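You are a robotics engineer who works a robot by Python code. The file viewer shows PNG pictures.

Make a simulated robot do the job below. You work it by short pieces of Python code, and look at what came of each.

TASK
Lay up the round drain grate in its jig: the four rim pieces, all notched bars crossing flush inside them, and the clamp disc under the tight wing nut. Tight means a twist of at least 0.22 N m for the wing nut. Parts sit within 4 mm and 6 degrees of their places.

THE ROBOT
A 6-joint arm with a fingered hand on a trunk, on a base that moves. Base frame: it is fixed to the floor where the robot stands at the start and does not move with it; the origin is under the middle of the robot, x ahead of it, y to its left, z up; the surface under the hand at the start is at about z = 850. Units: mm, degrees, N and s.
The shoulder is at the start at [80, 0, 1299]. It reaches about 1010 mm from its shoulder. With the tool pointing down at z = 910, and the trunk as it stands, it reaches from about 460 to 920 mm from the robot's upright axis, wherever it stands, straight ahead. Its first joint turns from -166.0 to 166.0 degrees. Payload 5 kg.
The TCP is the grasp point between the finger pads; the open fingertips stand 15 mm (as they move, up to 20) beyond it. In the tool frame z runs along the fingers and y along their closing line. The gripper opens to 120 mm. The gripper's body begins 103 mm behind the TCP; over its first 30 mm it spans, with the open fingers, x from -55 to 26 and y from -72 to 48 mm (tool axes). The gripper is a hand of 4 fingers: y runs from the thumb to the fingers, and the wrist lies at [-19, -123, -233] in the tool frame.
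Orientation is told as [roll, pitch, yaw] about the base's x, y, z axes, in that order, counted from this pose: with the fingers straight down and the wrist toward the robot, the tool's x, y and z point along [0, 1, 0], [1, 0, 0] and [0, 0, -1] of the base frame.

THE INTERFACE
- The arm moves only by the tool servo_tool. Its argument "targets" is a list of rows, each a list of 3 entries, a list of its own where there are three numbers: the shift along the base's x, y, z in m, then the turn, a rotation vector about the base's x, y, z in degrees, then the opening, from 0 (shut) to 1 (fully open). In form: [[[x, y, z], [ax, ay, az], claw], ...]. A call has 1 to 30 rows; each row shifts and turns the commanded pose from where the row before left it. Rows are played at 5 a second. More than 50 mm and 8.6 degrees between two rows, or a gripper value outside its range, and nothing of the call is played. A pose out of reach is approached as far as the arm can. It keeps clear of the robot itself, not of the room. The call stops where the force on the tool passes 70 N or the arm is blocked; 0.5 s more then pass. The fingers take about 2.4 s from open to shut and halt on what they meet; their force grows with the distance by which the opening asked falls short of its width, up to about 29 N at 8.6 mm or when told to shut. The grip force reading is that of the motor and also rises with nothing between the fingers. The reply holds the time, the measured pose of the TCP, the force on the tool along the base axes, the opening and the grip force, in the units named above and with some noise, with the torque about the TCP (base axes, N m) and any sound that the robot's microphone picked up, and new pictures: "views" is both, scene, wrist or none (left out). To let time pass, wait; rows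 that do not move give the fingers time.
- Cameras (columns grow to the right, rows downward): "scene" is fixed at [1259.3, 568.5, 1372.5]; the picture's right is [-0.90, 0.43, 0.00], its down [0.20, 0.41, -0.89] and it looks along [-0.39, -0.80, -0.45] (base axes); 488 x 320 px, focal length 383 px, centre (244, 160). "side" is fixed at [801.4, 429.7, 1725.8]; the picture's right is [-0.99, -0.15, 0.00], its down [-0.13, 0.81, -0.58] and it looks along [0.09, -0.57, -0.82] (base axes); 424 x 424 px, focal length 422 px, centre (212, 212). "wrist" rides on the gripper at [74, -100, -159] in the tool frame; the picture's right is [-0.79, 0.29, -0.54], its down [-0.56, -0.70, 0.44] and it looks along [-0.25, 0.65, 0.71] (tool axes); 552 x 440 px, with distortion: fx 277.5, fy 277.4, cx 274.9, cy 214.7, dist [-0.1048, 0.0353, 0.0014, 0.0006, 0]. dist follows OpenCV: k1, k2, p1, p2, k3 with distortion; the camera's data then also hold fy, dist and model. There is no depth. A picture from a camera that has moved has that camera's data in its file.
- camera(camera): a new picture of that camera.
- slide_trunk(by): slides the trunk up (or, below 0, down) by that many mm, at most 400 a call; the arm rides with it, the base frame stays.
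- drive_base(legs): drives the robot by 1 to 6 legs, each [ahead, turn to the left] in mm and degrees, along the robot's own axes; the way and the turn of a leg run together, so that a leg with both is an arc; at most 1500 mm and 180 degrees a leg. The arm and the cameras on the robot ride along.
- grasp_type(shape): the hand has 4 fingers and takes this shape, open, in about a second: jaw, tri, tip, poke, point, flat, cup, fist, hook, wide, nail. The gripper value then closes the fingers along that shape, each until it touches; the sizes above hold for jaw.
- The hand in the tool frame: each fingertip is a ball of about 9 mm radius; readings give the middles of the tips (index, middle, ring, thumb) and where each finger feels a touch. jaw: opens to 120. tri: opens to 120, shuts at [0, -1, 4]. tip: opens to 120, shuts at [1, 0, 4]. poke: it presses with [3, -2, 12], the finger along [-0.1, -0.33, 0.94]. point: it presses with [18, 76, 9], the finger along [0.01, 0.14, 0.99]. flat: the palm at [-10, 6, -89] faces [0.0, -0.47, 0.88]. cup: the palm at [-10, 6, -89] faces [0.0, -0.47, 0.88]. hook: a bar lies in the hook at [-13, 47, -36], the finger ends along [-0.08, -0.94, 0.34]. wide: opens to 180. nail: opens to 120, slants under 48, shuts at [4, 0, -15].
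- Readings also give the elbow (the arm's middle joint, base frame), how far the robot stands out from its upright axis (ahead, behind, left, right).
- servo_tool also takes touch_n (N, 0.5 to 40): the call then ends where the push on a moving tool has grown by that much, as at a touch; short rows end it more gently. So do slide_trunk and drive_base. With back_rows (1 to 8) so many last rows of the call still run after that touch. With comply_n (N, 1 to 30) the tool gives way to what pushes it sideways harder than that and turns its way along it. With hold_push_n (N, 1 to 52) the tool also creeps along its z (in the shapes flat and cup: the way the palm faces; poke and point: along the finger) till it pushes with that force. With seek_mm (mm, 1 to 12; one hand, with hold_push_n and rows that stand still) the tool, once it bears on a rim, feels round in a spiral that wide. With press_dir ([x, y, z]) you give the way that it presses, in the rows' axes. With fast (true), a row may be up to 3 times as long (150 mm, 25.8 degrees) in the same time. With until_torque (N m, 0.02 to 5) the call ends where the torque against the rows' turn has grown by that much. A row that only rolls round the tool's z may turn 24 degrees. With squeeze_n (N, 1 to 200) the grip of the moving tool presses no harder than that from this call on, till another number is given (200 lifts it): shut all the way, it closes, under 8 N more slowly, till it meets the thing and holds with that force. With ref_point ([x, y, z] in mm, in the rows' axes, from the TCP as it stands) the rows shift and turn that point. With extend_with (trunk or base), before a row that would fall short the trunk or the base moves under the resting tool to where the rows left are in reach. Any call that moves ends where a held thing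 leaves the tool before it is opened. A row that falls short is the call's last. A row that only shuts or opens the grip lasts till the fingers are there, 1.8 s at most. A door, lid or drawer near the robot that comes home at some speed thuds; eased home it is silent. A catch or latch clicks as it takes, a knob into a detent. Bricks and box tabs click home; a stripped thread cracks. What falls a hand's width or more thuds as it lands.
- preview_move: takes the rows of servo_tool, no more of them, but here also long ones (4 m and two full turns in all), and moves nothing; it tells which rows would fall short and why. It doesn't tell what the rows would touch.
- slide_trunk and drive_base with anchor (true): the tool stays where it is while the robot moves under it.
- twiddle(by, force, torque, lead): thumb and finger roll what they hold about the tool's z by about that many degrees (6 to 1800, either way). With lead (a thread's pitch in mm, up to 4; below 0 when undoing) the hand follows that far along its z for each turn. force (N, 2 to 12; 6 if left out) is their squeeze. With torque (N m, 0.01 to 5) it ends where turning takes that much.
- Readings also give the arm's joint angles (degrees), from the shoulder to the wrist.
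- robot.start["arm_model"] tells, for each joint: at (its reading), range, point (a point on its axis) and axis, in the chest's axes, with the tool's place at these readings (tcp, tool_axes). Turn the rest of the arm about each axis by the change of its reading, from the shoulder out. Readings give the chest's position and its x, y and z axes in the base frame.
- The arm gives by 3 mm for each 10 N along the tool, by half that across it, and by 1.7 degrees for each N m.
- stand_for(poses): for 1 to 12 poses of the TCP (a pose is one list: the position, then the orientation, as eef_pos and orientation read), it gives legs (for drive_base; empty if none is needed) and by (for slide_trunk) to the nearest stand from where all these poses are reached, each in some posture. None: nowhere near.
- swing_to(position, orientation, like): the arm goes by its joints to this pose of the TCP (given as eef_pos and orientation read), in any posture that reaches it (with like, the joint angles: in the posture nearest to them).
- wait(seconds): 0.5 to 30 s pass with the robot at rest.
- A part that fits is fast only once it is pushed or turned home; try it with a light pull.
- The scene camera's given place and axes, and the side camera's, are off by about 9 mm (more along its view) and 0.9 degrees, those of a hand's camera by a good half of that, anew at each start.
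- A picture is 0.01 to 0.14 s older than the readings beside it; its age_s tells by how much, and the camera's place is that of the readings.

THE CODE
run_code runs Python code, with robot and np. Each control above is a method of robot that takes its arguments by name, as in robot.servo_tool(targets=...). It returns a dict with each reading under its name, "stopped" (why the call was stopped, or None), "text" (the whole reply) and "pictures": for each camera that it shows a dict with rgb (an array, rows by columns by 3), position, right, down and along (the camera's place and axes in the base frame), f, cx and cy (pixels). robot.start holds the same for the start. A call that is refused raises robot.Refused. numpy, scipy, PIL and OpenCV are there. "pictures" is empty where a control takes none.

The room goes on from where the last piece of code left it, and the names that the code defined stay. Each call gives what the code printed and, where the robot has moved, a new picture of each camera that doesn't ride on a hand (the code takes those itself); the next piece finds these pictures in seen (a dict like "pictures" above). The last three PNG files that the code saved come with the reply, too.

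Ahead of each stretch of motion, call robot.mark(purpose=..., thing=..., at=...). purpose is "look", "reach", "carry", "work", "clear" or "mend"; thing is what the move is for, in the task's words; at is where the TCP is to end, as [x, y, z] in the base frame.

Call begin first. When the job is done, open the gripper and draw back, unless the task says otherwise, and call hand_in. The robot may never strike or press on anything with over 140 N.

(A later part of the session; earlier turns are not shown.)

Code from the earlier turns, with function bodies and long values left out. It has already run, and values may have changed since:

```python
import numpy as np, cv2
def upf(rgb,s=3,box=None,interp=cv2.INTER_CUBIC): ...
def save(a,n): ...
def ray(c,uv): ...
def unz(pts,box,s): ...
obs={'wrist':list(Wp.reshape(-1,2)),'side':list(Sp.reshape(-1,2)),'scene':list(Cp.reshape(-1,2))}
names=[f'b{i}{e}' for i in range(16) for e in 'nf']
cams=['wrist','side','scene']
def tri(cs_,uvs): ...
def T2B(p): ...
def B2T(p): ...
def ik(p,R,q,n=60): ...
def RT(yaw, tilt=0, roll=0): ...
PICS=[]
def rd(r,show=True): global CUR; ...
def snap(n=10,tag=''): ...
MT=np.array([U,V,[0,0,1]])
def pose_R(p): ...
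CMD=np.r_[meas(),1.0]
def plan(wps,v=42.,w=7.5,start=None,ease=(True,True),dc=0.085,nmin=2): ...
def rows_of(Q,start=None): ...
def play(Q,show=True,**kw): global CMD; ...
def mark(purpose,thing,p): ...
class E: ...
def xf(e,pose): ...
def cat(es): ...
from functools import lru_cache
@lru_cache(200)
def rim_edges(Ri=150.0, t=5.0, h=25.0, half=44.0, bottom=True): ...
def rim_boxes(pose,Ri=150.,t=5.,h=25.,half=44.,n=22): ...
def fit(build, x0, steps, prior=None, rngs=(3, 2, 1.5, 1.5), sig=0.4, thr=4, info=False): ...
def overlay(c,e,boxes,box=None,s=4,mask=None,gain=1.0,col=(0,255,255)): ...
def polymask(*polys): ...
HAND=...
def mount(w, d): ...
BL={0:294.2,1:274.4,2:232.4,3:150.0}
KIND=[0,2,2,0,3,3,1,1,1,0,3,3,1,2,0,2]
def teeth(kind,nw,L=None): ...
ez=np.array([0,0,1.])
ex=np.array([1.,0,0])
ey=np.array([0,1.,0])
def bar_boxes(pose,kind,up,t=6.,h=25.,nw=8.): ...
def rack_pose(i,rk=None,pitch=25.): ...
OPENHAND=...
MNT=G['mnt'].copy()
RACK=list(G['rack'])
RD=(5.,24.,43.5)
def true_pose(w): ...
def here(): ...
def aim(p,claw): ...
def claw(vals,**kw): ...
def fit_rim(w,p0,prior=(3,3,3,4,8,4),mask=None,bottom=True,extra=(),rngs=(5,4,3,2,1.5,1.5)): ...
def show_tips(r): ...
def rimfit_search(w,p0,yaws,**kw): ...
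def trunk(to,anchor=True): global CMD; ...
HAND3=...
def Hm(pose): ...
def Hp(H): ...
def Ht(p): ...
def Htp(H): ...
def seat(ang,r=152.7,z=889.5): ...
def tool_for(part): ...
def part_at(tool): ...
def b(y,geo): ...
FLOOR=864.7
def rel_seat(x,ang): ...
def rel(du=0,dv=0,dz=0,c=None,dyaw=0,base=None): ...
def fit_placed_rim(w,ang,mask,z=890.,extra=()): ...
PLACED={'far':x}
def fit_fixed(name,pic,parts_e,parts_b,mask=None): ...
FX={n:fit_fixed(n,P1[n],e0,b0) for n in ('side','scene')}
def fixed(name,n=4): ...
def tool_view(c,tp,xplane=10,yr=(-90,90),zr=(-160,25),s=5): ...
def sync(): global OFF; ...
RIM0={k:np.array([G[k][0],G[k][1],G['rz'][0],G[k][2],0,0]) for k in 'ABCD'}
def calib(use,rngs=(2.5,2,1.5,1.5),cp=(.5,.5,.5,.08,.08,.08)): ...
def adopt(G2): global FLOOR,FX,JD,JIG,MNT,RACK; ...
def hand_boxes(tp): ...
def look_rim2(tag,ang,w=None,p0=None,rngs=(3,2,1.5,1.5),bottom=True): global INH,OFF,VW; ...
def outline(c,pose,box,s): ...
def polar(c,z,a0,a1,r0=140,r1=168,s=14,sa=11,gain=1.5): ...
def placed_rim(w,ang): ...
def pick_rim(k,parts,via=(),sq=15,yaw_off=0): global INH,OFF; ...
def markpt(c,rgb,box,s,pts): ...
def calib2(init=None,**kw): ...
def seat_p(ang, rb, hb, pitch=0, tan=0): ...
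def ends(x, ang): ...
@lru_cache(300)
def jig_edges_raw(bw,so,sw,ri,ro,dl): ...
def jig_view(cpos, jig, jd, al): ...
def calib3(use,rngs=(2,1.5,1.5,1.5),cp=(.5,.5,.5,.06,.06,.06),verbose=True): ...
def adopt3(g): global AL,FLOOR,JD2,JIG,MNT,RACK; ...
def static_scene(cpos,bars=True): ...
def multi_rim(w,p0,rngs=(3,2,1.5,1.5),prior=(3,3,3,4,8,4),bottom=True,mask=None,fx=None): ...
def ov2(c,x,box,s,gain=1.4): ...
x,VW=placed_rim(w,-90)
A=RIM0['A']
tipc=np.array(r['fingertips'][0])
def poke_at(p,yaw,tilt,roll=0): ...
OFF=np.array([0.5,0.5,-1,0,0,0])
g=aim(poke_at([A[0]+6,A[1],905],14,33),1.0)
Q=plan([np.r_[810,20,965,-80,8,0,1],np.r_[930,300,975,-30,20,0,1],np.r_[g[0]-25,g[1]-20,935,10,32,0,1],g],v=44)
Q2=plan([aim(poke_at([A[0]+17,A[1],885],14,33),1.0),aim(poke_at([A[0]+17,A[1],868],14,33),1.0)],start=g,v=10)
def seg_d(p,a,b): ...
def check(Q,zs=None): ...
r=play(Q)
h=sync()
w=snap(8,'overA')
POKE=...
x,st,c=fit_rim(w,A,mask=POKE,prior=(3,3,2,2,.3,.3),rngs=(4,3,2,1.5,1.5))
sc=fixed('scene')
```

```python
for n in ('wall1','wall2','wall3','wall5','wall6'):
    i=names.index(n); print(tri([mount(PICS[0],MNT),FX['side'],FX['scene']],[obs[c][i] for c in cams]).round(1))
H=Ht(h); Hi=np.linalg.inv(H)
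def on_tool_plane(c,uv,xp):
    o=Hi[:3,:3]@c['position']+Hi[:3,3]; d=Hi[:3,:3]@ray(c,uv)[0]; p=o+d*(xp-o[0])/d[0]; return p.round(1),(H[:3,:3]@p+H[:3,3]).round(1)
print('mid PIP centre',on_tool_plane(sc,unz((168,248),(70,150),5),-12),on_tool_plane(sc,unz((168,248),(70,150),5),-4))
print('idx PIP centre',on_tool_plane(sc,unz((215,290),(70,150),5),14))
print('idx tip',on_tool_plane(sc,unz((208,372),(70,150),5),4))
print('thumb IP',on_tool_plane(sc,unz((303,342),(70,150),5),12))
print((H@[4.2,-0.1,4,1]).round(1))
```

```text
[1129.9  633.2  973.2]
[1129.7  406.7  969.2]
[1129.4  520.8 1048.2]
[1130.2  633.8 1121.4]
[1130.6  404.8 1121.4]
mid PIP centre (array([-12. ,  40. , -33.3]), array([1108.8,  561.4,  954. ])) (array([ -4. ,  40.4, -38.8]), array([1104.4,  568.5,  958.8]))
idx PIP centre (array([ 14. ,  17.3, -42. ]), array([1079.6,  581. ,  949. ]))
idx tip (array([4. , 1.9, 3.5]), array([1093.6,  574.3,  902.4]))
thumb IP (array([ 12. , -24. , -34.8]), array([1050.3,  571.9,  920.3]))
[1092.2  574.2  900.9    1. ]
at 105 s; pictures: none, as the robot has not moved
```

```python
tipc=np.array([4.2,0.5,4.0]); A=x.copy()
p1=aim(poke_at([A[0]+13.5,A[1],890],2,39),1); p2=aim(poke_at([A[0]+14,A[1],869],2,39),1)
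Q=plan([p1,p2],v=8,w=4); print(check(Q)); pv=robot.preview_move(targets=rows_of(Q))['text']; assert pv.startswith('every'),pv
mark('reach','rim piece',p2)
r=play(Q,touch_n=6); show_tips(r); h=sync(); print('tip',(Ht(h)@np.r_[tipc,1])[:3].round(1))
if not r['stopped']:
    p3=aim(poke_at([A[0]-20,A[1],869.5],2,36),1); p4=aim(poke_at([1022+10,A[1],869.5],2,31),1)
    Q=plan([p3,p4],v=11); print(check(Q)); mark('work','rim piece',p4)
    r=play(Q); show_tips(r); h=sync(); print('tip',(Ht(h)@np.r_[tipc,1])[:3].round(1))
    w=snap(6,'dragged'); x,st,c=rimfit_search(w,[1022,A[1],877,0,0,0],[-9,-6,-3,0,3,6,9],mask=POKE,prior=(4,4,1,4,.3,.3)); print(x.round(2),st['n'],st['med'])
    save(overlay(c,xf(rim_edges(150.,*RD),x),rim_boxes(x),(60,100,460,440),2,POKE),'a.png')
```

```text
n 9 q4min 33 q6min -24 arm-over-bench 20 fan 397 err 0.0
t 107.3 pose [1102.87, 571.65, 873.0, 2.55, 38.9, -0.4] err [-1.64, 0.26, -0.27, 0.16, 0.13, -0.16] F [0.8, -0.1, -0.7] M [-0.01, -0.01, -0.01] gap 0.1 ff 0.0 tips [4.2, -0.1, 4.0] [8.7, -4.3, -48.8] ['touch: [[5.3, -3.8, -6.9], -, -, -]']
['finger_gap: 0.1', 'finger_force: 0.0', 'fingertips: [[4.2, -0.1, 4.0], [-12.3, -4.8, -55.6], [-33.4, -7.9, -65.1], [8.7, -4.3, -48.8]]', 'touch: [[5.3, -3.8, -6.9], -, -, -]']
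tip [1106.3  575.8  870.8]
n 10 q4min 35 q6min -37 arm-over-bench 21 fan 406 err 0.0
t 109.8 pose [1030.35, 571.15, 871.4, 1.85, 31.0, 0.0] err [-0.3, 0.93, -0.96, -0.02, 0.15, -0.17] F [-0.3, 0.1, 0.5] M [-0.01, 0.01, 0.0] gap 0.1 ff 0.0 tips [3.7, 0.2, 3.7] [8.7, -4.3, -48.8] ['touch: [[4.6, -4.8, -6.8], -, -, -]']
['finger_gap: 0.1', 'finger_force: 0.0', 'fingertips: [[3.7, 0.2, 3.7], [-12.3, -4.8, -55.6], [-33.4, -7.9, -65.1], [8.7, -4.3, -48.8]]', 'touch: [[4.6, -4.8, -6.8], -, -, -]']
tip [1032.8  575.8  868. ]
[1020.26  575.21  875.58    2.55    0.16    0.27] 76 0.16539040919983683
at 110 s; pictures: scene, side, a.png
```

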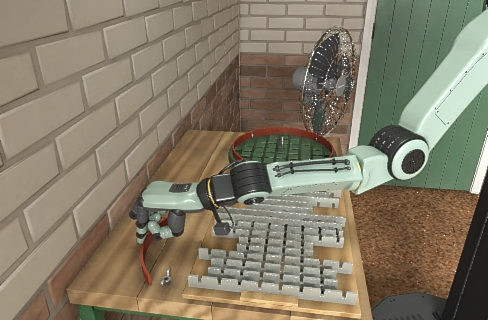

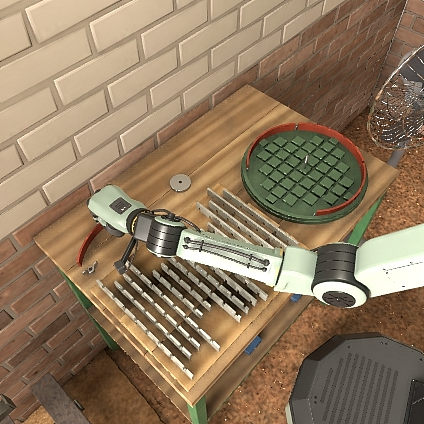

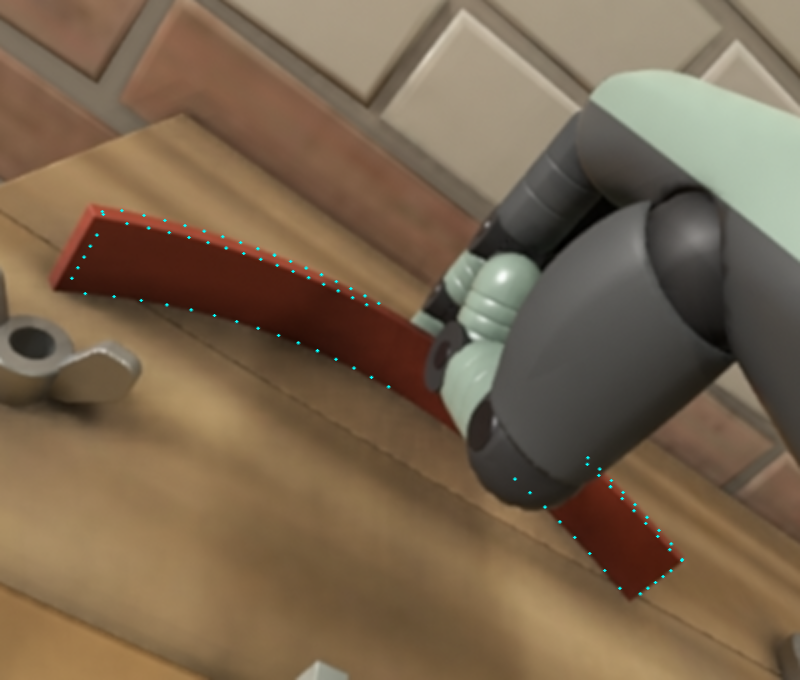

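```python
save(upf(PICS[-1]['rgb']*1.2,7,(20,200,150,320)),'b.png')
mark('reach','rim piece',[1020,576,875])
g=aim([1019,576,915,2.5,0,0],1)
Q=plan([rel(3,0,14),np.r_[g[0]+6,g[1],908,2.4,14,0,1],g],v=16,w=6); print(check(Q)); r=play(Q)
r=rd(robot.grasp_type(shape='tri')); CMD[6]=1.0
w=snap(6,'aboveA'); w['mask']=OPENHAND; h=sync()
x,st,c=rimfit_search(w,[1020.3,576,877,2.5,0,0],[-1,0,1],mask=OPENHAND,prior=(3,3,2,2,.3,.3)); print('seen',x.round(2),st['n'],st['med'])
RIM0['E']=np.r_[x[:4],0,0]
t=[x[0],x[1],x[2]+0.3,x[3],0,0]
r=play(plan([aim(np.array(t)+[0,0,16,0,0,0],0.3),aim(t,0.2)],v=9)); h=here(); print((h-t).round(2))
if abs(h[2]-t[2])>0.9: sync(); r=play(plan([aim(t,0.2)],v=3),show=False); print((here()-t).round(2))
r=claw([0,0],squeeze_n=15)
w=snap(6,'gripA'); tp=true_pose(w)
x,st,c=fit_rim(w,x,mask=HAND3,prior=(3,3,2,3,2,1)); print('held',x.round(2),st['n'],st['med'])
INH=np.linalg.inv(Ht(tp))@Hm(x); OFF=tp-CMD[:6]; print(INH[:3,3].round(2),OFF.round(2))
```

```text
n 9 q4min 53 q6min -69 arm-over-bench 56 fan 406 err 0.0
t 111.9 pose [1017.22, 575.18, 916.7, 2.55, -0.3, -0.4] err [-1.98, 0.47, 0.48, -0.12, -0.0, -0.46] F [0.0, 0.1, -0.2] M [0.02, 0.0, -0.02] gap 0.1 ff 0.0 tips [4.3, 0.1, 2.9] [7.6, -4.5, -49.7] []
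t 112.8 T [1017.3  575.4  917. ] rpy [-0.4, 0.3, -31.6] F [-0.1, -0.4, 0.5] M [-0.01, 0.0, 0.01] gap 112.5 ff 0.1 stop None
seen [1020.78  576.89  877.33    2.73   -0.03   -0.  ] 99 0.08898062760655302
t 115.9 pose [1020.39, 578.17, 878.0, 2.65, -0.3, 0.2] err [-0.79, 1.38, 1.04, -0.15, -0.23, -0.14] F [0.6, -0.5, -0.1] M [-0.01, -0.02, -0.06] gap 23.2 ff 0.1 tips [10.9, 18.9, 4.7] [0.3, -18.3, 3.3] []
[ 0.31 -0.98  0.8  -0.12 -0.2   0.16]
t 117.8 pose [1020.44, 578.45, 877.7, 2.65, -0.3, 0.3] err [-0.73, 1.66, 0.74, -0.15, -0.23, -0.04] F [-0.5, 1.1, 0.7] M [0.05, -0.06, -0.02] gap 0.1 ff 14.6 tips [10.7, 5.4, 5.2] [0.1, -10.8, 3.3] ['mean force: [0.27, -0.19, 0.22]', 'touch: [[9.7, -0.6, 4.6], [-11.4, 0.9, 4.3], -, [0.2, -3.9, 3.4]]']
held [1019.44  575.29  877.67    3.1    -0.02    0.02] 79 0.11473212769479121
[-0.86 -1.76  0.42] [-0.02 -0.57  1.13 -0.22 -0.1  -0.1 ]
at 118 s; pictures: scene, side, b.png
```

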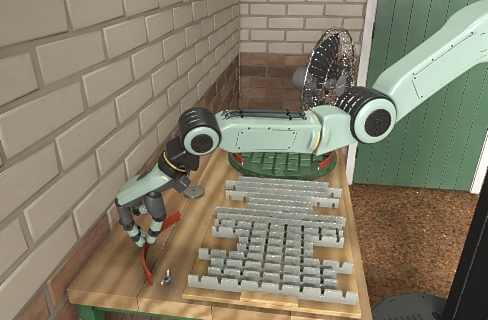

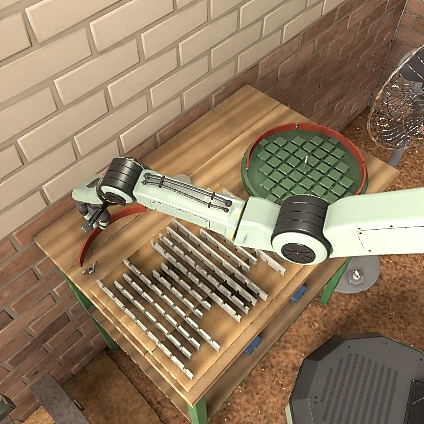

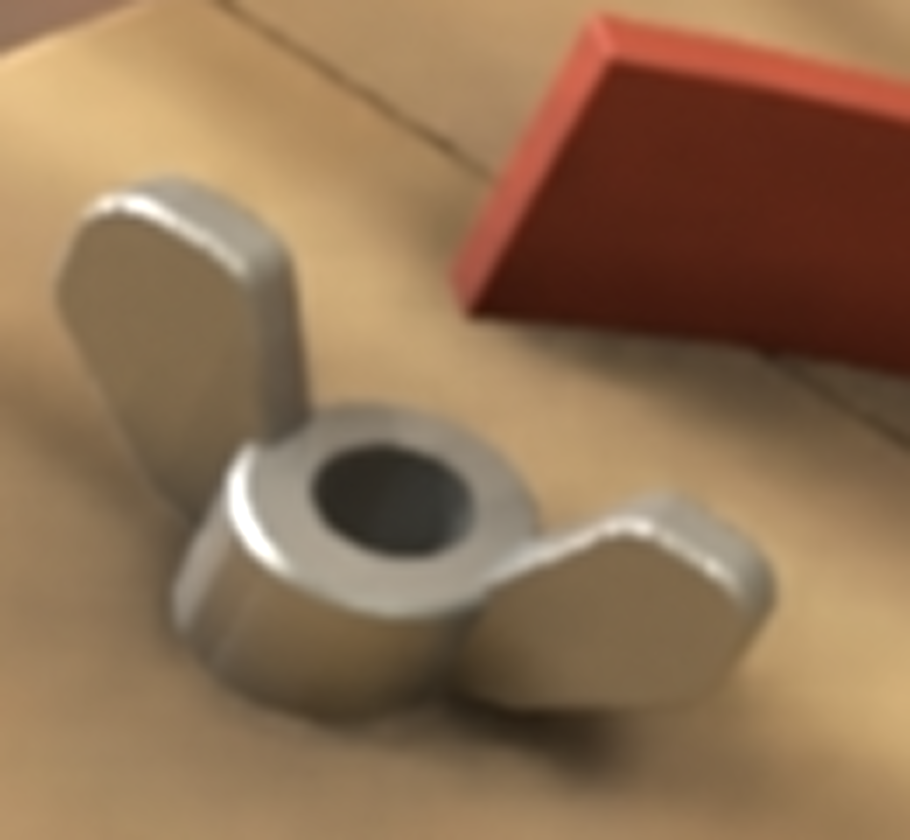

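```python
mark('mend','rim piece',rel(0,0,-3))
r=claw([0.09],show=False)
r=play([rel(-0.4,0,-2),rel(-0.7,0,-3)],show=False)
r=claw([0,0],squeeze_n=15)
w=snap(6,'gripA2'); tp=true_pose(w)
x,st,c=fit_rim(w,x,mask=HAND3,prior=(3,3,2,3,2,1)); print('held',x.round(2),st['n'],st['med'])
INH=np.linalg.inv(Ht(tp))@Hm(x); OFF=tp-CMD[:6]; print(INH[:3,3].round(2),OFF.round(2))
OFF=np.zeros(6)
tp=tool_for(seat(90,151.6,FLOOR+24+30)); tp[4:]=[-1,0]; g=aim(tp,0); print(g.round(1))
Q1=plan([rel(0,0,18),np.r_[CMD[0]-25,CMD[1]-15,925,5,0,0,0],np.r_[900,470,945,20,0,0,0]],v=40); print(check(Q1))
Q2=plan([np.r_[790,275,950,82,-1,0,0],rel(0,0,15,base=g),g],start=Q1[-1],v=42)
for zs in (1450,1480,1500): print(zs,check(np.vstack([Q1[-1:],Q2]),zs))
```

```text
t 121.5 pose [1019.14, 577.69, 874.8, 2.65, -0.3, 0.3] err [-1.33, 0.9, 0.84, -0.15, -0.23, -0.04] F [-0.6, -0.0, 0.1] M [0.01, -0.02, 0.0] gap 0.0 ff 15.0 tips [12.3, 6.8, 5.3] [0.1, -10.0, 2.1] ['mean force: [-0.03, -0.01, 0.15]', 'touch: [[11.0, -0.4, 5.5], [-10.9, 1.6, 3.5], -, [0.2, -3.5, 3.2]]']
held [1019.62  577.36  877.19    4.05    0.02    0.25] 78 0.10276192553899227
[-0.1  -1.38 -3.13] [ 0.52  0.75  0.09 -0.28 -0.11 -0.01]
[766.4 250.7 917.8  88.4  -1.    0.    0. ]
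n 8 q4min 49 q6min -90 arm-over-bench 71 fan 353 err 0.0
1450 n 14 q4min 87 q6min -114 arm-over-bench 148 fan 153 err 0.0
1480 n 14 q4min 83 q6min -111 arm-over-bench 168 fan 153 err 0.0
1500 n 14 q4min 80 q6min -108 arm-over-bench 181 fan 153 err 0.0
at 122 s; pictures: scene, side
```

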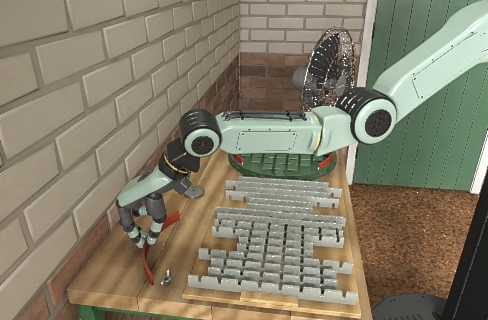

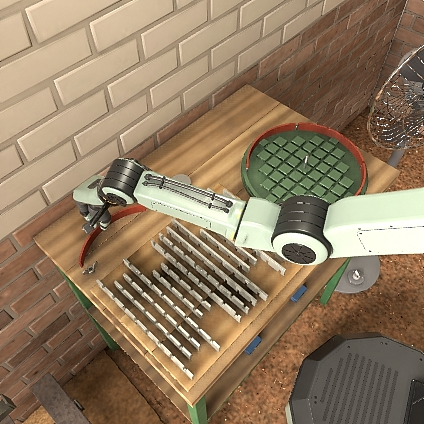

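```python
mark('carry','rim piece',rel(0,0,-30,base=g))
trunk(1485,anchor=False); show_tips(CUR)
Q=plan([np.r_[900,450,990,35,0,0,0],np.r_[785,272,950,83,-1,0,0],rel(0,0,15,base=g),g],v=42); print(check(Q))
pv=robot.preview_move(targets=rows_of(Q))['text']; assert pv.startswith('every'),pv
r=play(Q); show_tips(r)
x,e=look_rim2('left1',90,rngs=(10,8,6,4,3,2,1.5,1.5)); ends(x,90)
save(ov2(VW[0][0],x,(0,100,460,440),2.6,1.1),'a.png')
```

```text
trunk [309.6, 85.5, 1483.2] [1019.2  577.1 1014.6    2.7   -0.3    0.2] None
['finger_gap: 0.0', 'finger_force: 14.9', 'fingertips: [[11.6, 6.5, 4.6], [-11.0, 8.5, 4.1], [-33.6, -5.0, -76.8], [0.1, -10.0, 2.1]]', 'touch: [[10.9, -0.6, 4.5], [-11.4, 1.2, 4.1], -, [0.5, -3.3, 3.2]]']
n 15 q4min 53 q6min -110 arm-over-bench 170 fan 153 err 0.0
t 127.5 pose [764.37, 251.26, 917.3, 88.35, -1.0, -0.0] err [-2.02, 0.55, -0.53, -0.08, -0.0, -0.0] F [-0.5, 0.2, -2.4] M [0.02, 0.02, 0.0] gap 0.0 ff 15.4 tips [11.6, 6.5, 4.6] [0.1, -10.0, 2.1] ['touch: [[10.5, 0.6, 4.3], [-11.5, 0.8, 4.1], -, [0.2, -2.5, 3.7]]']
['finger_gap: 0.0', 'finger_force: 15.4', 'fingertips: [[11.6, 6.5, 4.6], [-11.0, 8.5, 4.1], [-33.6, -5.0, -76.8], [0.1, -10.0, 2.1]]', 'touch: [[10.5, 0.6, 4.3], [-11.5, 0.8, 4.1], -, [0.2, -2.5, 3.7]]']
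left1 part [764.77 249.61 920.4   91.94  -0.81  -1.13] sd [0.1  0.09 0.16 0.05 0.26 0.09] cam [ 0.03 -0.33 -0.44 -0.04 -0.03 -0.02] inhand [-0.1 -1.4 -2.5]
  bottom radial 152.23 tangential 1.22 height over floor 29.4 yaw 1.97 pitch -0.81 roll -1.13
  r [155.04 153.74 152.24 150.76 149.54] ang [-42.69  44.42] h [30.9 30.4 29.4 28.2 26.8]
at 127 s; pictures: scene, side, a.png
```

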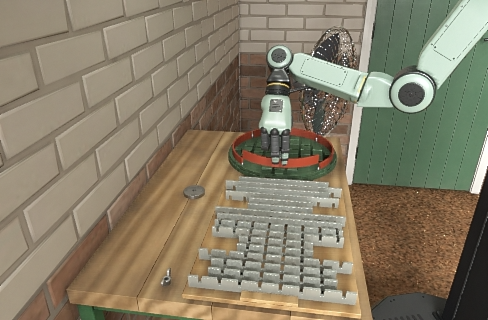

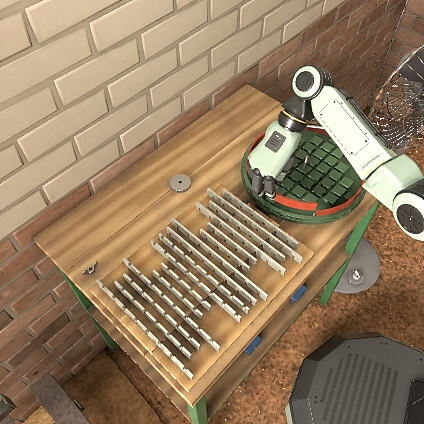

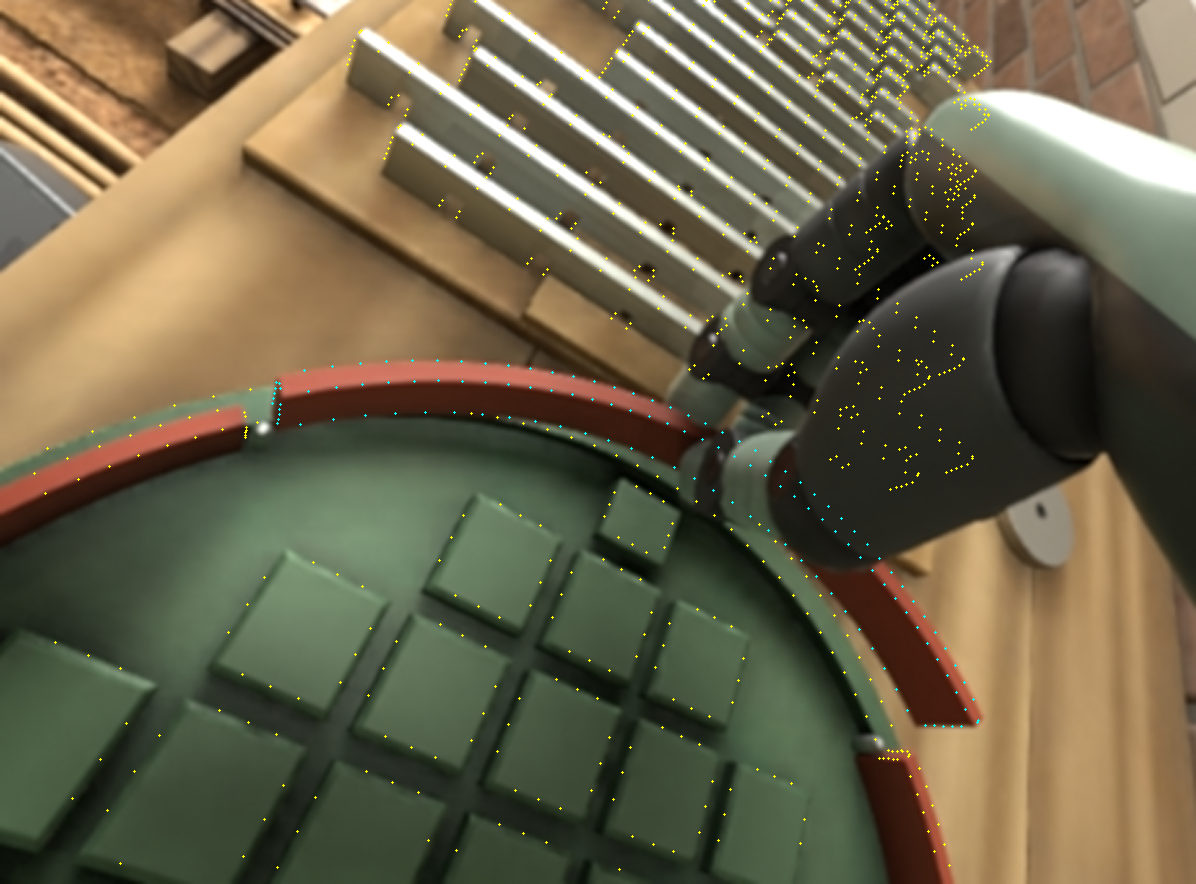

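```python
w=PICS[-1]; w['parts']='FNR'; w['rack']=set(range(16))
g=aim(tool_for(seat_p(90,151.7,13,-0.8)),0); print((g-CMD).round(2))
g0=g.copy(); g0[2]+=10
r=play(plan([g0,g],v=5,w=2,nmin=3))
x,e=look_rim2('left2',90); o=ends(x,90)
PICS[-1]['parts']='FNR'; PICS[-1]['rack']=set(range(16))
if np.abs(o[:,0]-151.7).max()<1.6:
    g1=aim(tool_for(seat_p(90,151.7,9.5,e[4])),0); g2=aim(tool_for(seat_p(90,151.9,-2,e[4])),0); print((g1-CMD).round(2))
    r=play(plan([g1,g2],v=2.2,nmin=3,ease=(False,True)),touch_n=6)
    x,e=look_rim2('left3',90,rngs=(4,3,2,1.5,1.5)); ends(x,90)
save(ov2(VW[0][0],x,(40,200,420,420),3,1.2),'a.png')
```

```text
[  1.68  -0.51 -16.44  -1.94  -0.08   1.12   0.  ]
t 129.1 pose [768.07, 249.54, 901.9, 86.25, -1.0, 0.9] err [0.01, -0.65, 0.51, -0.25, 0.08, -0.22] F [0.1, 0.2, -2.0] M [0.05, -0.0, 0.03] gap 0.0 ff 14.7 tips [11.6, 6.7, 5.2] [0.1, -10.0, 2.1] ['touch: [[11.3, -0.1, 4.6], [-10.8, 0.7, 3.2], -, [0.5, -3.0, 3.7]]']
left2 part [767.62 249.18 903.76  89.69  -0.73  -0.11] sd [0.11 0.09 0.16 0.06 0.26 0.1 ] cam [ 0.47 -0.47 -0.   -0.02 -0.04  0.01] inhand [-0.  -1.4 -2.5]
  bottom radial 151.76 tangential -1.22 height over floor 12.8 yaw -0.28 pitch -0.73 roll -0.11
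  r [152.29 151.99 151.76 151.64 151.64] ang [-44.1   43.28] h [12.5 12.8 12.8 12.6 12.1]
[-1.18 -0.06 -3.31  0.28 -0.01  0.11  0.  ]
t 131.2 pose [766.48, 250.27, 888.8, 86.65, -1.0, 1.1] err [-0.4, -0.06, 2.22, -0.13, 0.08, -0.14] F [0.7, 0.1, 2.1] M [0.05, -0.02, -0.05] gap 0.0 ff 14.8 tips [11.6, 6.7, 5.2] [0.1, -10.0, 2.1] ['touch: [[10.7, 0.0, 5.1], [-11.2, 0.6, 3.8], -, [0.5, -3.1, 3.0]]']
left3 part [766.85 249.34 892.31  90.03   0.33   1.32] sd [0.1  0.09 0.17 0.06 0.26 0.1 ] cam [ 0.27  0.53  0.21 -0.05 -0.04  0.03] inhand [-0.4 -1.9 -4. ]
  bottom radial 151.47 tangential 0.15 height over floor 1.4 yaw 0.07 pitch 0.33 roll 1.32
  r [151.74 151.55 151.47 151.54 151.73] ang [-43.7   43.81] h [-0.8  0.1  1.4  2.7  4. ]
at 131 s; pictures: scene, side, a.png
```

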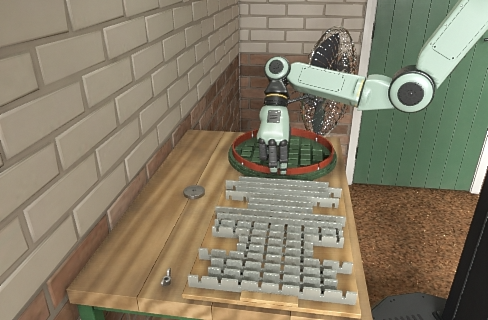

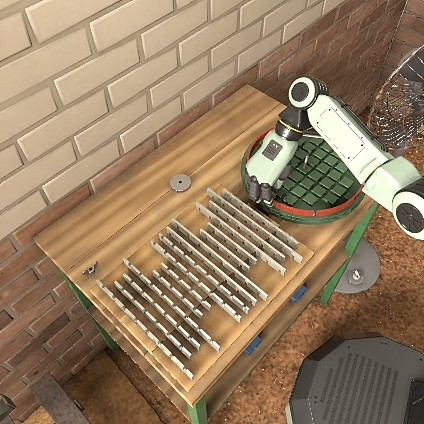

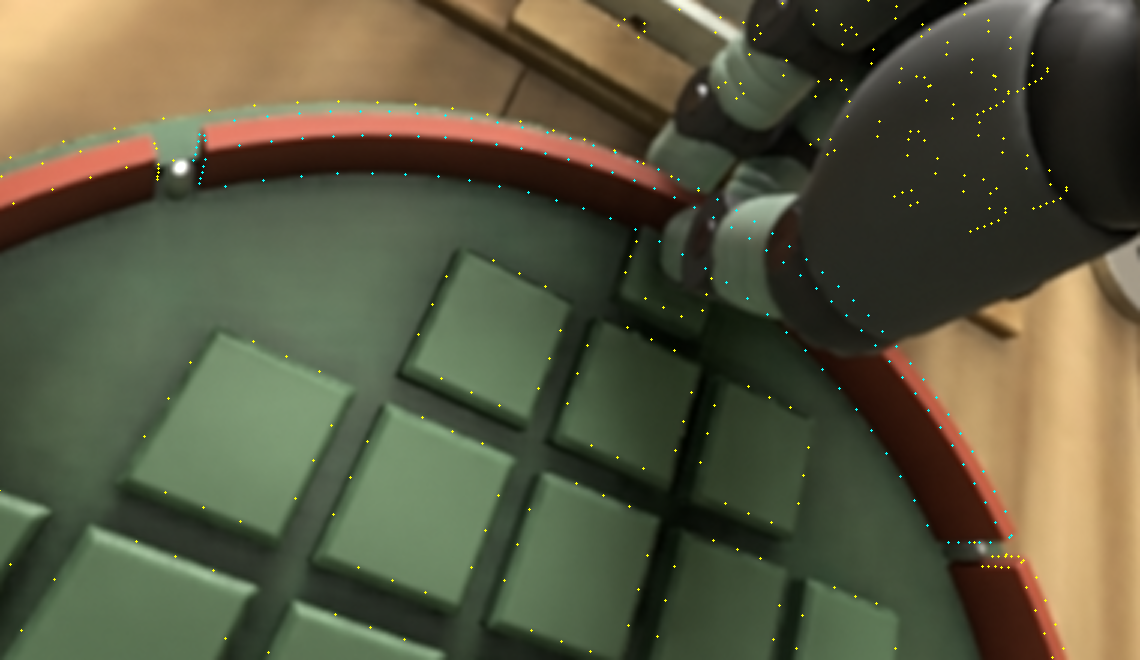

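```python
mark('work','rim piece',rel(0,1.7,1))
r=play([rel(0,0.9,0.8),rel(0,1.7,1.2)])
mark('clear','rim piece',rel(0,6,48))
r=claw([0.13],show=False)
g=rel(0,6,48,0.14); g[3:6]=[88,0,0]
r=play(plan([rel(0,0,18,0.14),g],v=20))
w=snap(10,'left_done'); w['mask']=HAND
x,VW=placed_rim(w,90); ends(x,90); PLACED['left']=x; RIM0['L']=np.r_[x[:4],0,0]; w['parts']='FNRL'; w['rack']=set(range(16))
G3=calib3([q for q in PICS if 'parts' in q],rngs=(2,1.5,1.5,1.5))
save(ov2(VW[0][0],x,(0,180,450,440),2.6,1.2),'a.png')
```

```text
t 131.6 pose [766.47, 251.36, 888.5, 86.65, -1.1, 1.3] err [-0.41, -0.67, 0.72, -0.13, -0.02, 0.06] F [-0.3, 0.2, -1.8] M [0.01, 0.01, 0.0] gap 0.0 ff 15.1 tips [11.6, 6.7, 5.2] [0.1, -10.0, 2.1] ['touch: [[11.3, 0.1, 4.8], [-11.1, 1.0, 4.2], -, [0.8, -3.1, 2.7]]']
t 134.8 pose [764.48, 257.86, 937.1, 87.65, -0.1, 0.1] err [-2.4, -0.17, 1.32, -0.35, -0.1, 0.1] F [-0.6, 0.2, 0.7] M [0.03, -0.03, 0.01] gap 18.5 ff 0.0 tips [11.0, 17.7, 4.7] [0.0, -18.2, 2.8] []
cam [-0.71 -0.3  -1.   -0.05 -0.   -0.02] sd [0.1  0.08 0.17 0.06 0.29 0.11]
  bottom radial 151.62 tangential 0.33 height over floor 0.6 yaw 0.29 pitch -0.28 roll 0.18
  r [152.17 151.85 151.62 151.52 151.56] ang [-43.56  43.9 ] h [0.1 0.4 0.6 0.8 0.8]
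mnt [-3.13  1.12 -7.16 -0.21 -0.34  0.26]; jig [766.4   97.88 874.12  -0.03]; jd [ 27.05 148.04  21.05 155.49 164.82  -0.36]; al [ 1.05  1.02  1.22 -0.21 -0.04  0.79  1.03 -0.33]; rack [751.7  680.45 886.78  -0.01]; A [1093.99  576.36  876.74   -0.16]; B [1020.95  523.42  876.43   -0.65]; C [1050.52  331.38  876.98  180.36]; D [1026.12   41.65  877.01    2.38]; F [918.58  98.07 890.68   0.49]; L [766.18 249.58 891.05  90.23]; N [613.89  98.07 891.14 180.46]; R [766.46 -54.78 893.34 -89.74]; med 0.215 cam rms [0.3  0.37 0.32 0.03 0.02 0.03]
start      [ 0.18  0.01 -0.15 -0.    0.   -0.04] 2252 0.18
up         [ 0.07  0.26 -0.    0.02 -0.01  0.01] 2315 0.18
driven     [ 0.4   0.23  0.25  0.03 -0.06 -0.03] 825 0.15
aboveD2    [ 0.11  0.29  0.    0.02 -0.    0.  ] 167 0.12
tri        [-0.44 -0.09  0.34  0.    0.01  0.01] 105 0.14
overFar    [-0.04  0.12 -0.27  0.04  0.   -0.04] 194 0.2
far2       [ 0.44 -0.83  0.01 -0.05 -0.01 -0.01] 221 0.15
far_done   [-0.07  0.23  0.02 -0.02  0.03  0.08] 331 0.15
aboveC     [-0.33  0.51  0.08  0.02  0.03  0.03] 179 0.14
near1      [-0.15 -0.05  0.53  0.02 -0.03 -0.02] 640 0.24
near4      [0.1  0.35 0.2  0.02 0.01 0.02] 649 0.21
near_done  [-0.28  0.09  0.22  0.03 -0.03  0.02] 808 0.24
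aboveB     [-0.04  0.01  0.2  -0.   -0.   -0.  ] 191 0.09
right1     [-0.22 -0.03  0.17  0.    0.03  0.02] 171 0.22
right2     [ 0.37  0.46 -0.05  0.03  0.    0.03] 168 0.21
right_done [-0.45 -0.9  -0.9  -0.03  0.01 -0.02] 274 0.21
left1      [ 0.23 -0.21 -0.18 -0.03 -0.02 -0.02] 1165 0.32
left2      [ 0.58 -0.28  0.18 -0.01 -0.04 -0.  ] 1137 0.33
left_done  [-0.38 -0.18 -0.65 -0.05  0.02 -0.01] 1281 0.32
at 135 s; pictures: scene, side, a.png
```

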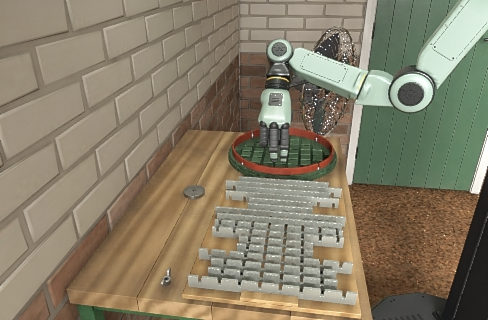

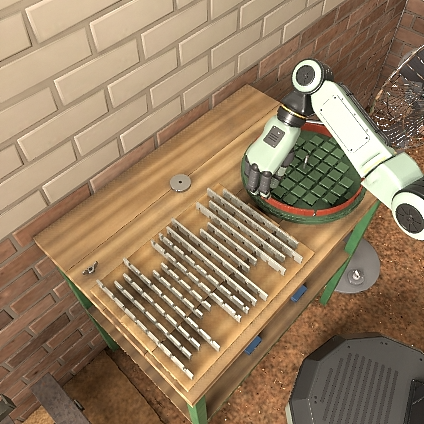

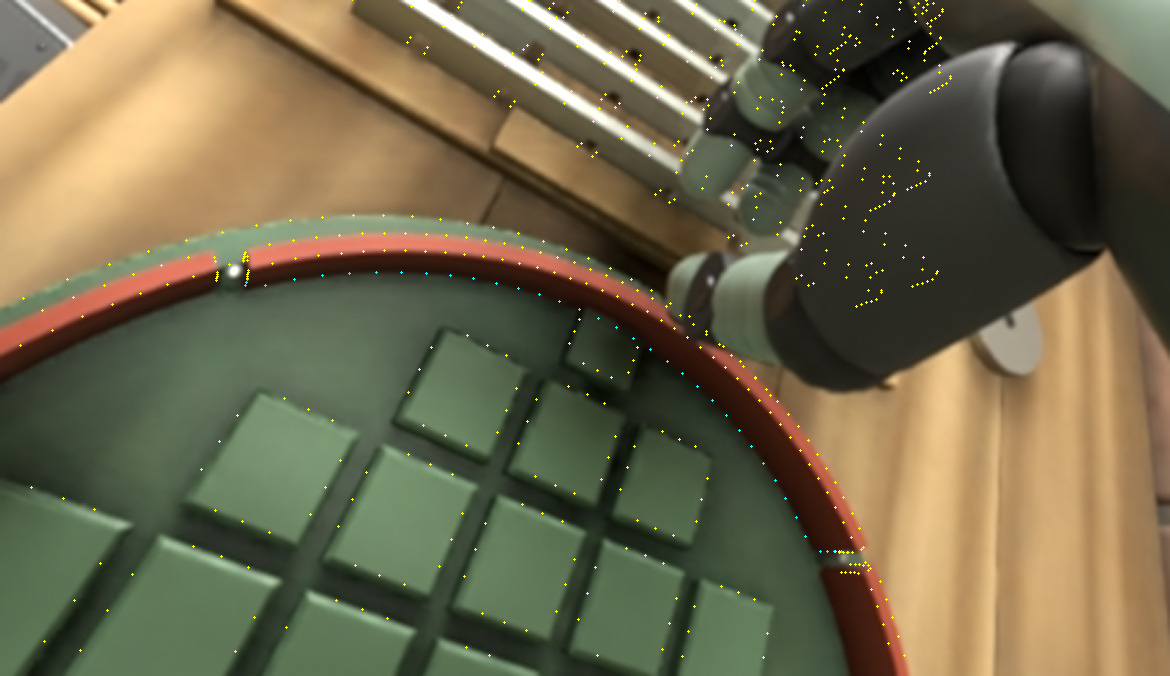

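```python
G3['R'][2]=891.3; adopt3(G3); sync()
def bar_target(i,yaw,dy=2.0,dz=-1.0,p=None):
    p=rack_pose(i) if p is None else p; a=np.radians(yaw)
    return np.array([p[0]+dy*np.cos(a),p[1]+dy*np.sin(a),p[2]+dz,yaw+p[3]-1.2,0,0])
OFF=np.array([0,0,0.,0,0,0])+np.r_[(sync()-CMD[:6])[:3]*0.5,0,0,0]
t=bar_target(0,90); g=aim(t,0.09); mark('reach','notched bar',g)
Q=plan([np.r_[755,400,945,88.5,0,0,0.09],np.r_[g[0],g[1]-25,937,g[3:]],rel(0,0,32,base=g),rel(0,0,19,base=g)],v=42); print(check(Q))
pv=robot.preview_move(targets=rows_of(Q))['text']; assert pv.startswith('every'),pv
r=play(Q); h=sync(); print((h-t).round(2)); show_tips(r)
w=snap(16,'aboveb0'); w['mask']=HAND3; c=mount(w,MNT)
es,bs=static_scene(c['position'])
save(overlay(c,es,bs,(0,100,460,440),3,HAND3,1.0),'a.png')
save(upf(w['rgb'],8,(60,150,240,300)),'b.png')
```

```text
n 14 q4min 68 q6min -110 arm-over-bench 173 fan 168 err 0.0
t 137.9 pose [749.94, 680.96, 905.6, 88.65, -0.0, -0.2] err [-1.94, -0.89, 1.35, -0.14, -0.0, -0.2] F [0.0, 0.5, 0.3] M [0.02, 0.03, -0.01] gap 11.5 ff 0.0 tips [10.8, 15.2, 4.7] [0.3, -16.0, 2.8] []
[-1.55  0.39 18.67 -0.13  0.1  -0.14]
['finger_gap: 11.5', 'finger_force: 0.0', 'fingertips: [[10.8, 15.2, 4.7], [-11.1, 13.7, 3.9], [-33.1, -7.8, -64.3], [0.3, -16.0, 2.8]]']
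at 138 s; pictures: scene, side, a.png, b.png
```

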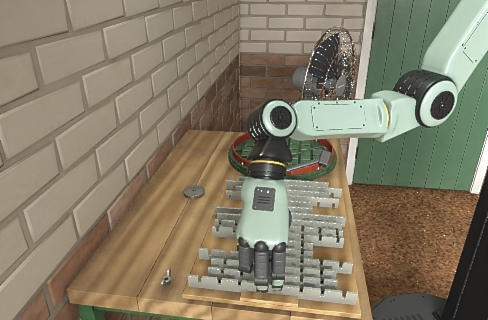

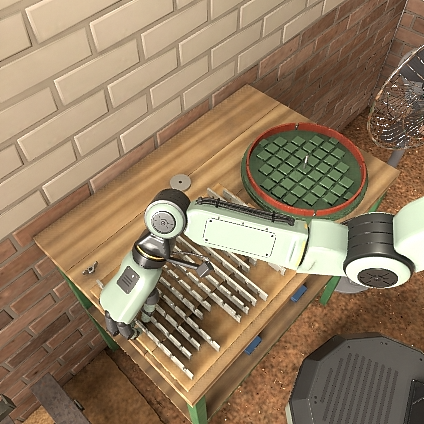

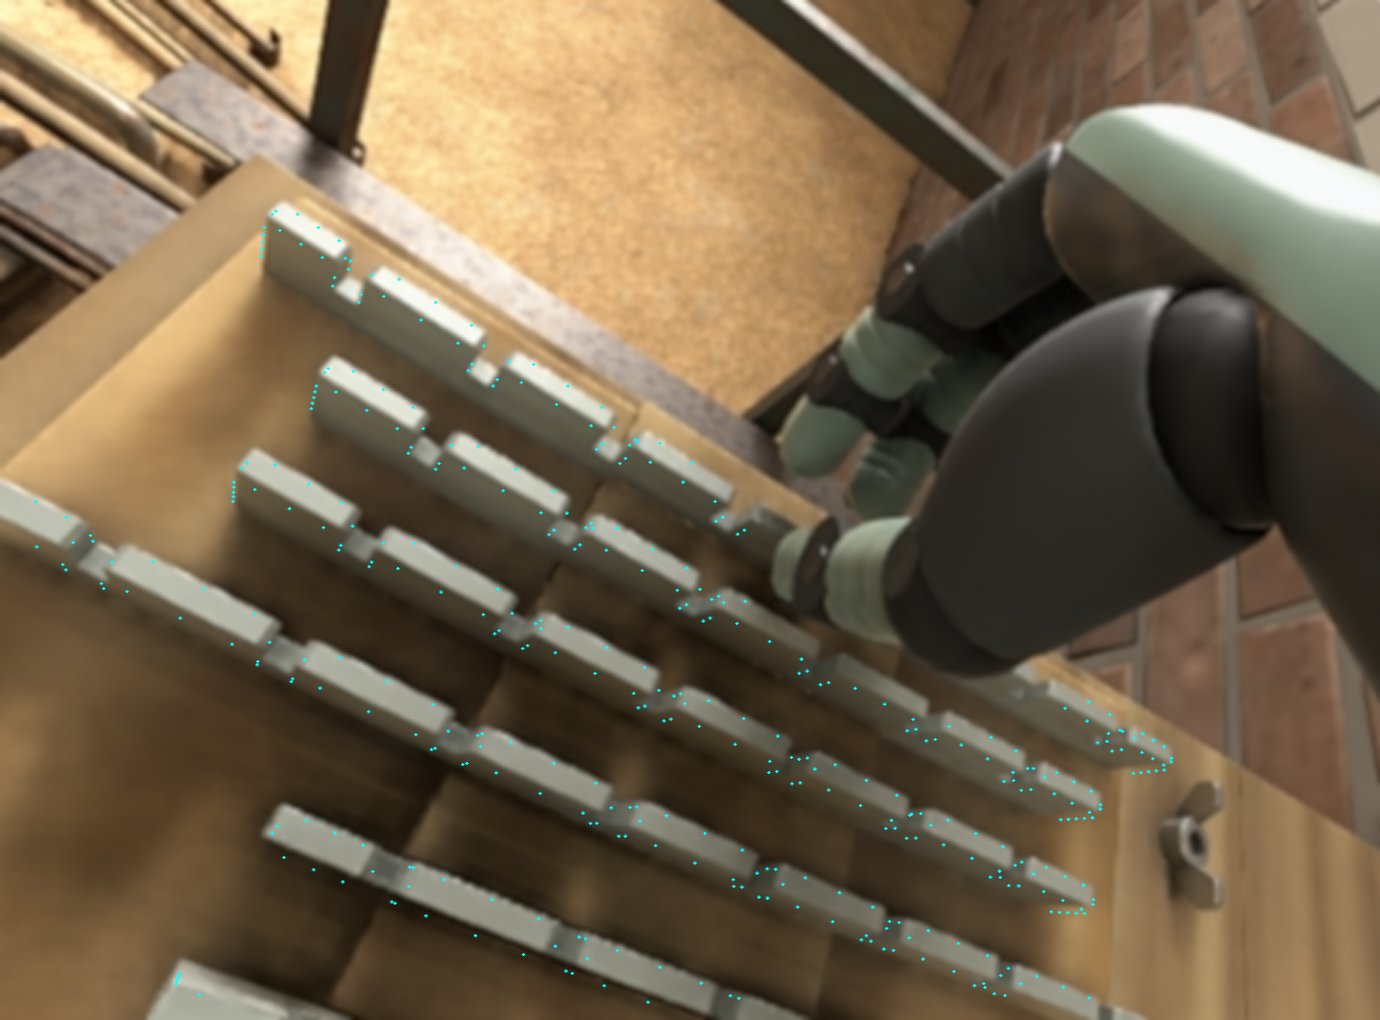

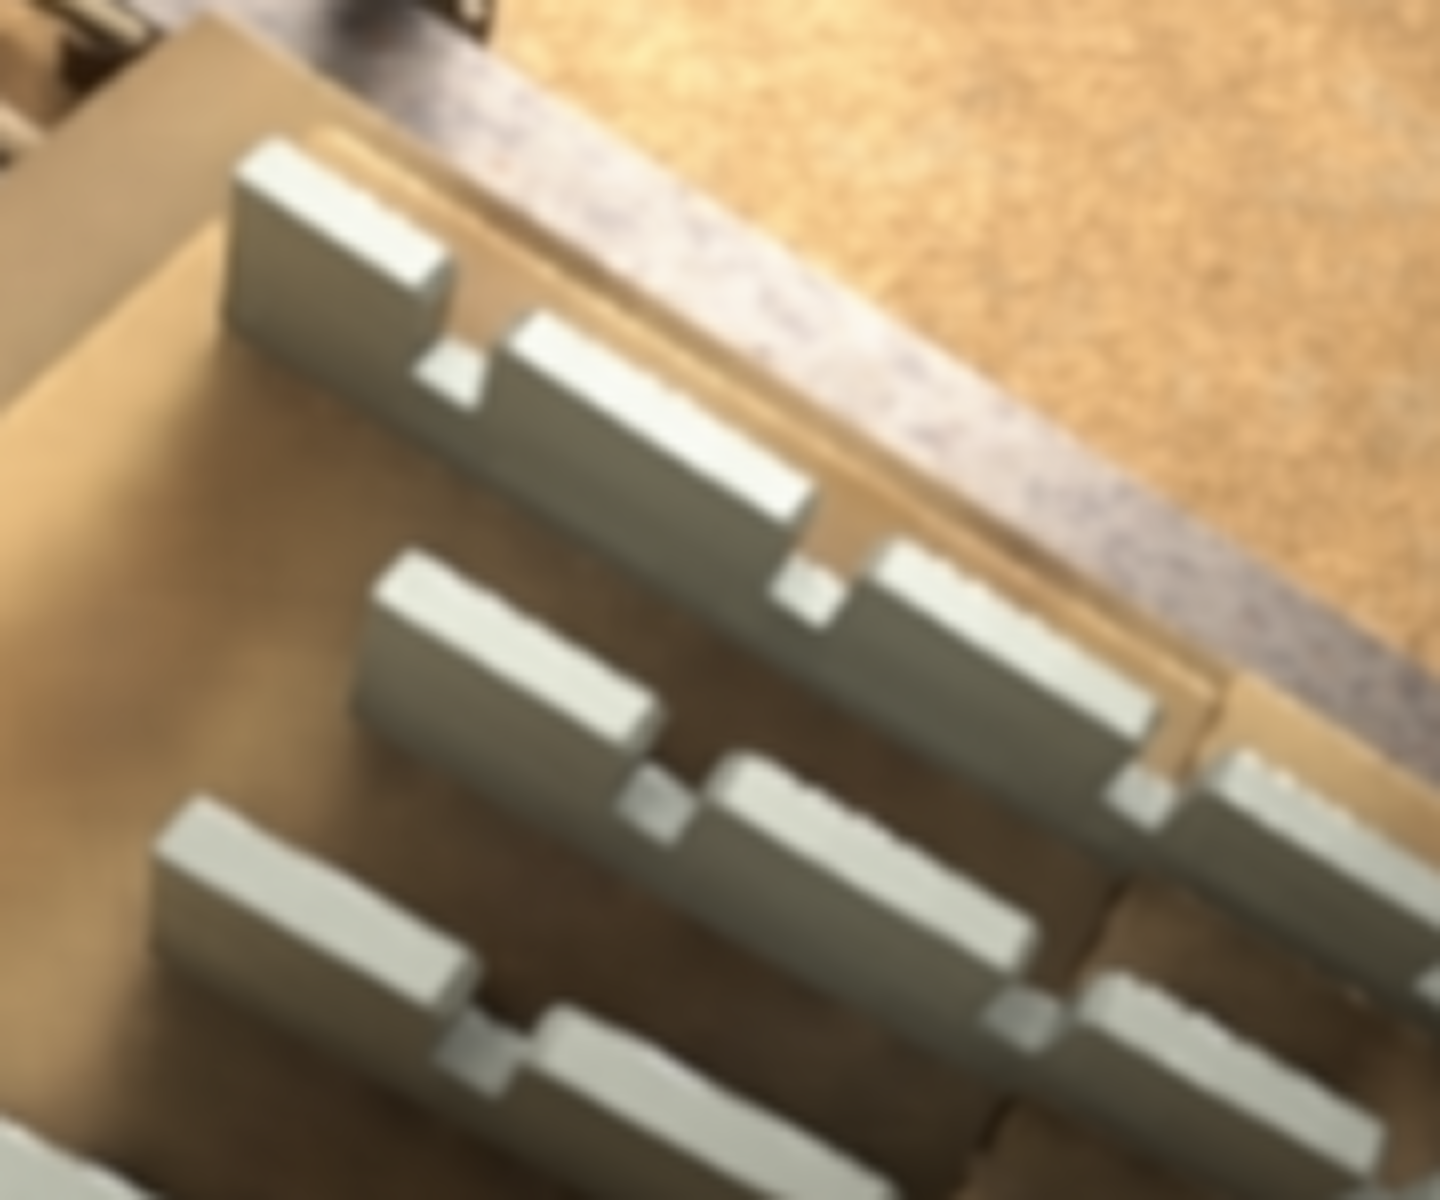

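```python
@lru_cache(600)
def bar_edges(kind,up,t=6.,h=24.,nw=7.,dL=0.,bottom=False,ch=1.5,nd=12.):
    e=E(); xs,b,L=teeth(kind,nw,BL[kind]+dL)
    zn=-nd if up else -(h-nd); sz=1 if up else -1
    for s in (-1,1):
        y=s*t/2
        if up:
            for a0,a1 in b:
                if a1-a0>10: e.line([a0+3,y,0],[a1-3,y,0],ez,s*ey,3,0)
            if bottom: e.line([-L/2,y,-h],[L/2,y,-h],-ez,s*ey,int(L/12),2,0.03)
        else:
            e.line([-L/2,y,0],[L/2,y,0],ez,s*ey,int(L/10),0,0.03)
            if bottom:
                for a0,a1 in b:
                    if a1-a0>10: e.line([a0+3,y,-h],[a1-3,y,-h],-ez,s*ey,3,2)
        for q in (-1,1):
            e.line([q*L/2,y,0],[q*L/2,y,-h*(1 if bottom else 0.7)],q*ex,s*ey,5,3,0.15)
            for x in xs:
                z0,z1=(-3,zn+2) if up else (zn-2,-h+3)
                e.line([x+q*nw/2,y,z0],[x+q*nw/2,y,z1],-q*ex,s*ey,2,4,0.25)
        for x in xs: e.line([x-nw/2,y,zn],[x+nw/2,y,zn],sz*ez,s*ey,1,6)
    for q in (-1,1):
        e.line([q*L/2,-t/2,0],[q*L/2,t/2,0],q*ex,ez,2,3,0.4)
        if up:
            for x in xs:
                e.line([x+q*(nw/2+ch),-t/2,0],[x+q*(nw/2+ch),t/2,0],ez,ez,1,5)
                e.line([x+q*nw/2,-t/2,zn],[x+q*nw/2,t/2,zn],ez,ez*0.01-q*ex,1,7)
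    return e.done()
def b(y,geo):
    es=[];bx=[]
    for i in range(7):
        p=rack_pose(i,[y[0],y[1],y[2],y[3]],y[4]); es.append(xf(bar_edges(KIND[i],True,y[5],y[6],y[7],y[8],True,y[9],y[10]),p))
        if geo: bx+=bar_boxes(p,KIND[i],True,y[5],y[6],y[7])
    if geo:
        for i in range(17): bx.append((np.array([y[0],y[1]+12.5-25*i,y[2]-21]),np.eye(3),(50,9,3.5)))
    return [(c,cat(es),bx,HAND3)]
y,st=fit(b,[RACK[0],RACK[1]+1.5,RACK[2],0,25,5.5,24,7,0,1.5,12],0.02,[3,3,3,.5,.1,1,2,1,1,1,1.5],rngs=(4,3,2,1.5,1.5,1.5),thr=5)
print(y.round(2),st['sd'].round(2),st['n'],st['med'])
v=b(y,True)[0]; save(overlay(c,v[1],v[2],(40,150,260,340),6,HAND3),'a.png')
```

```text
[750.99 681.57 886.76  -0.03  25.01   5.19  23.5    6.3    0.64   1.23  12.6 ] [0.06 0.09 0.12 0.01 0.02 0.04 0.26 0.11 0.16 0.08 0.2 ] 456 0.16681553801785864
at 138 s; pictures: a.png
```

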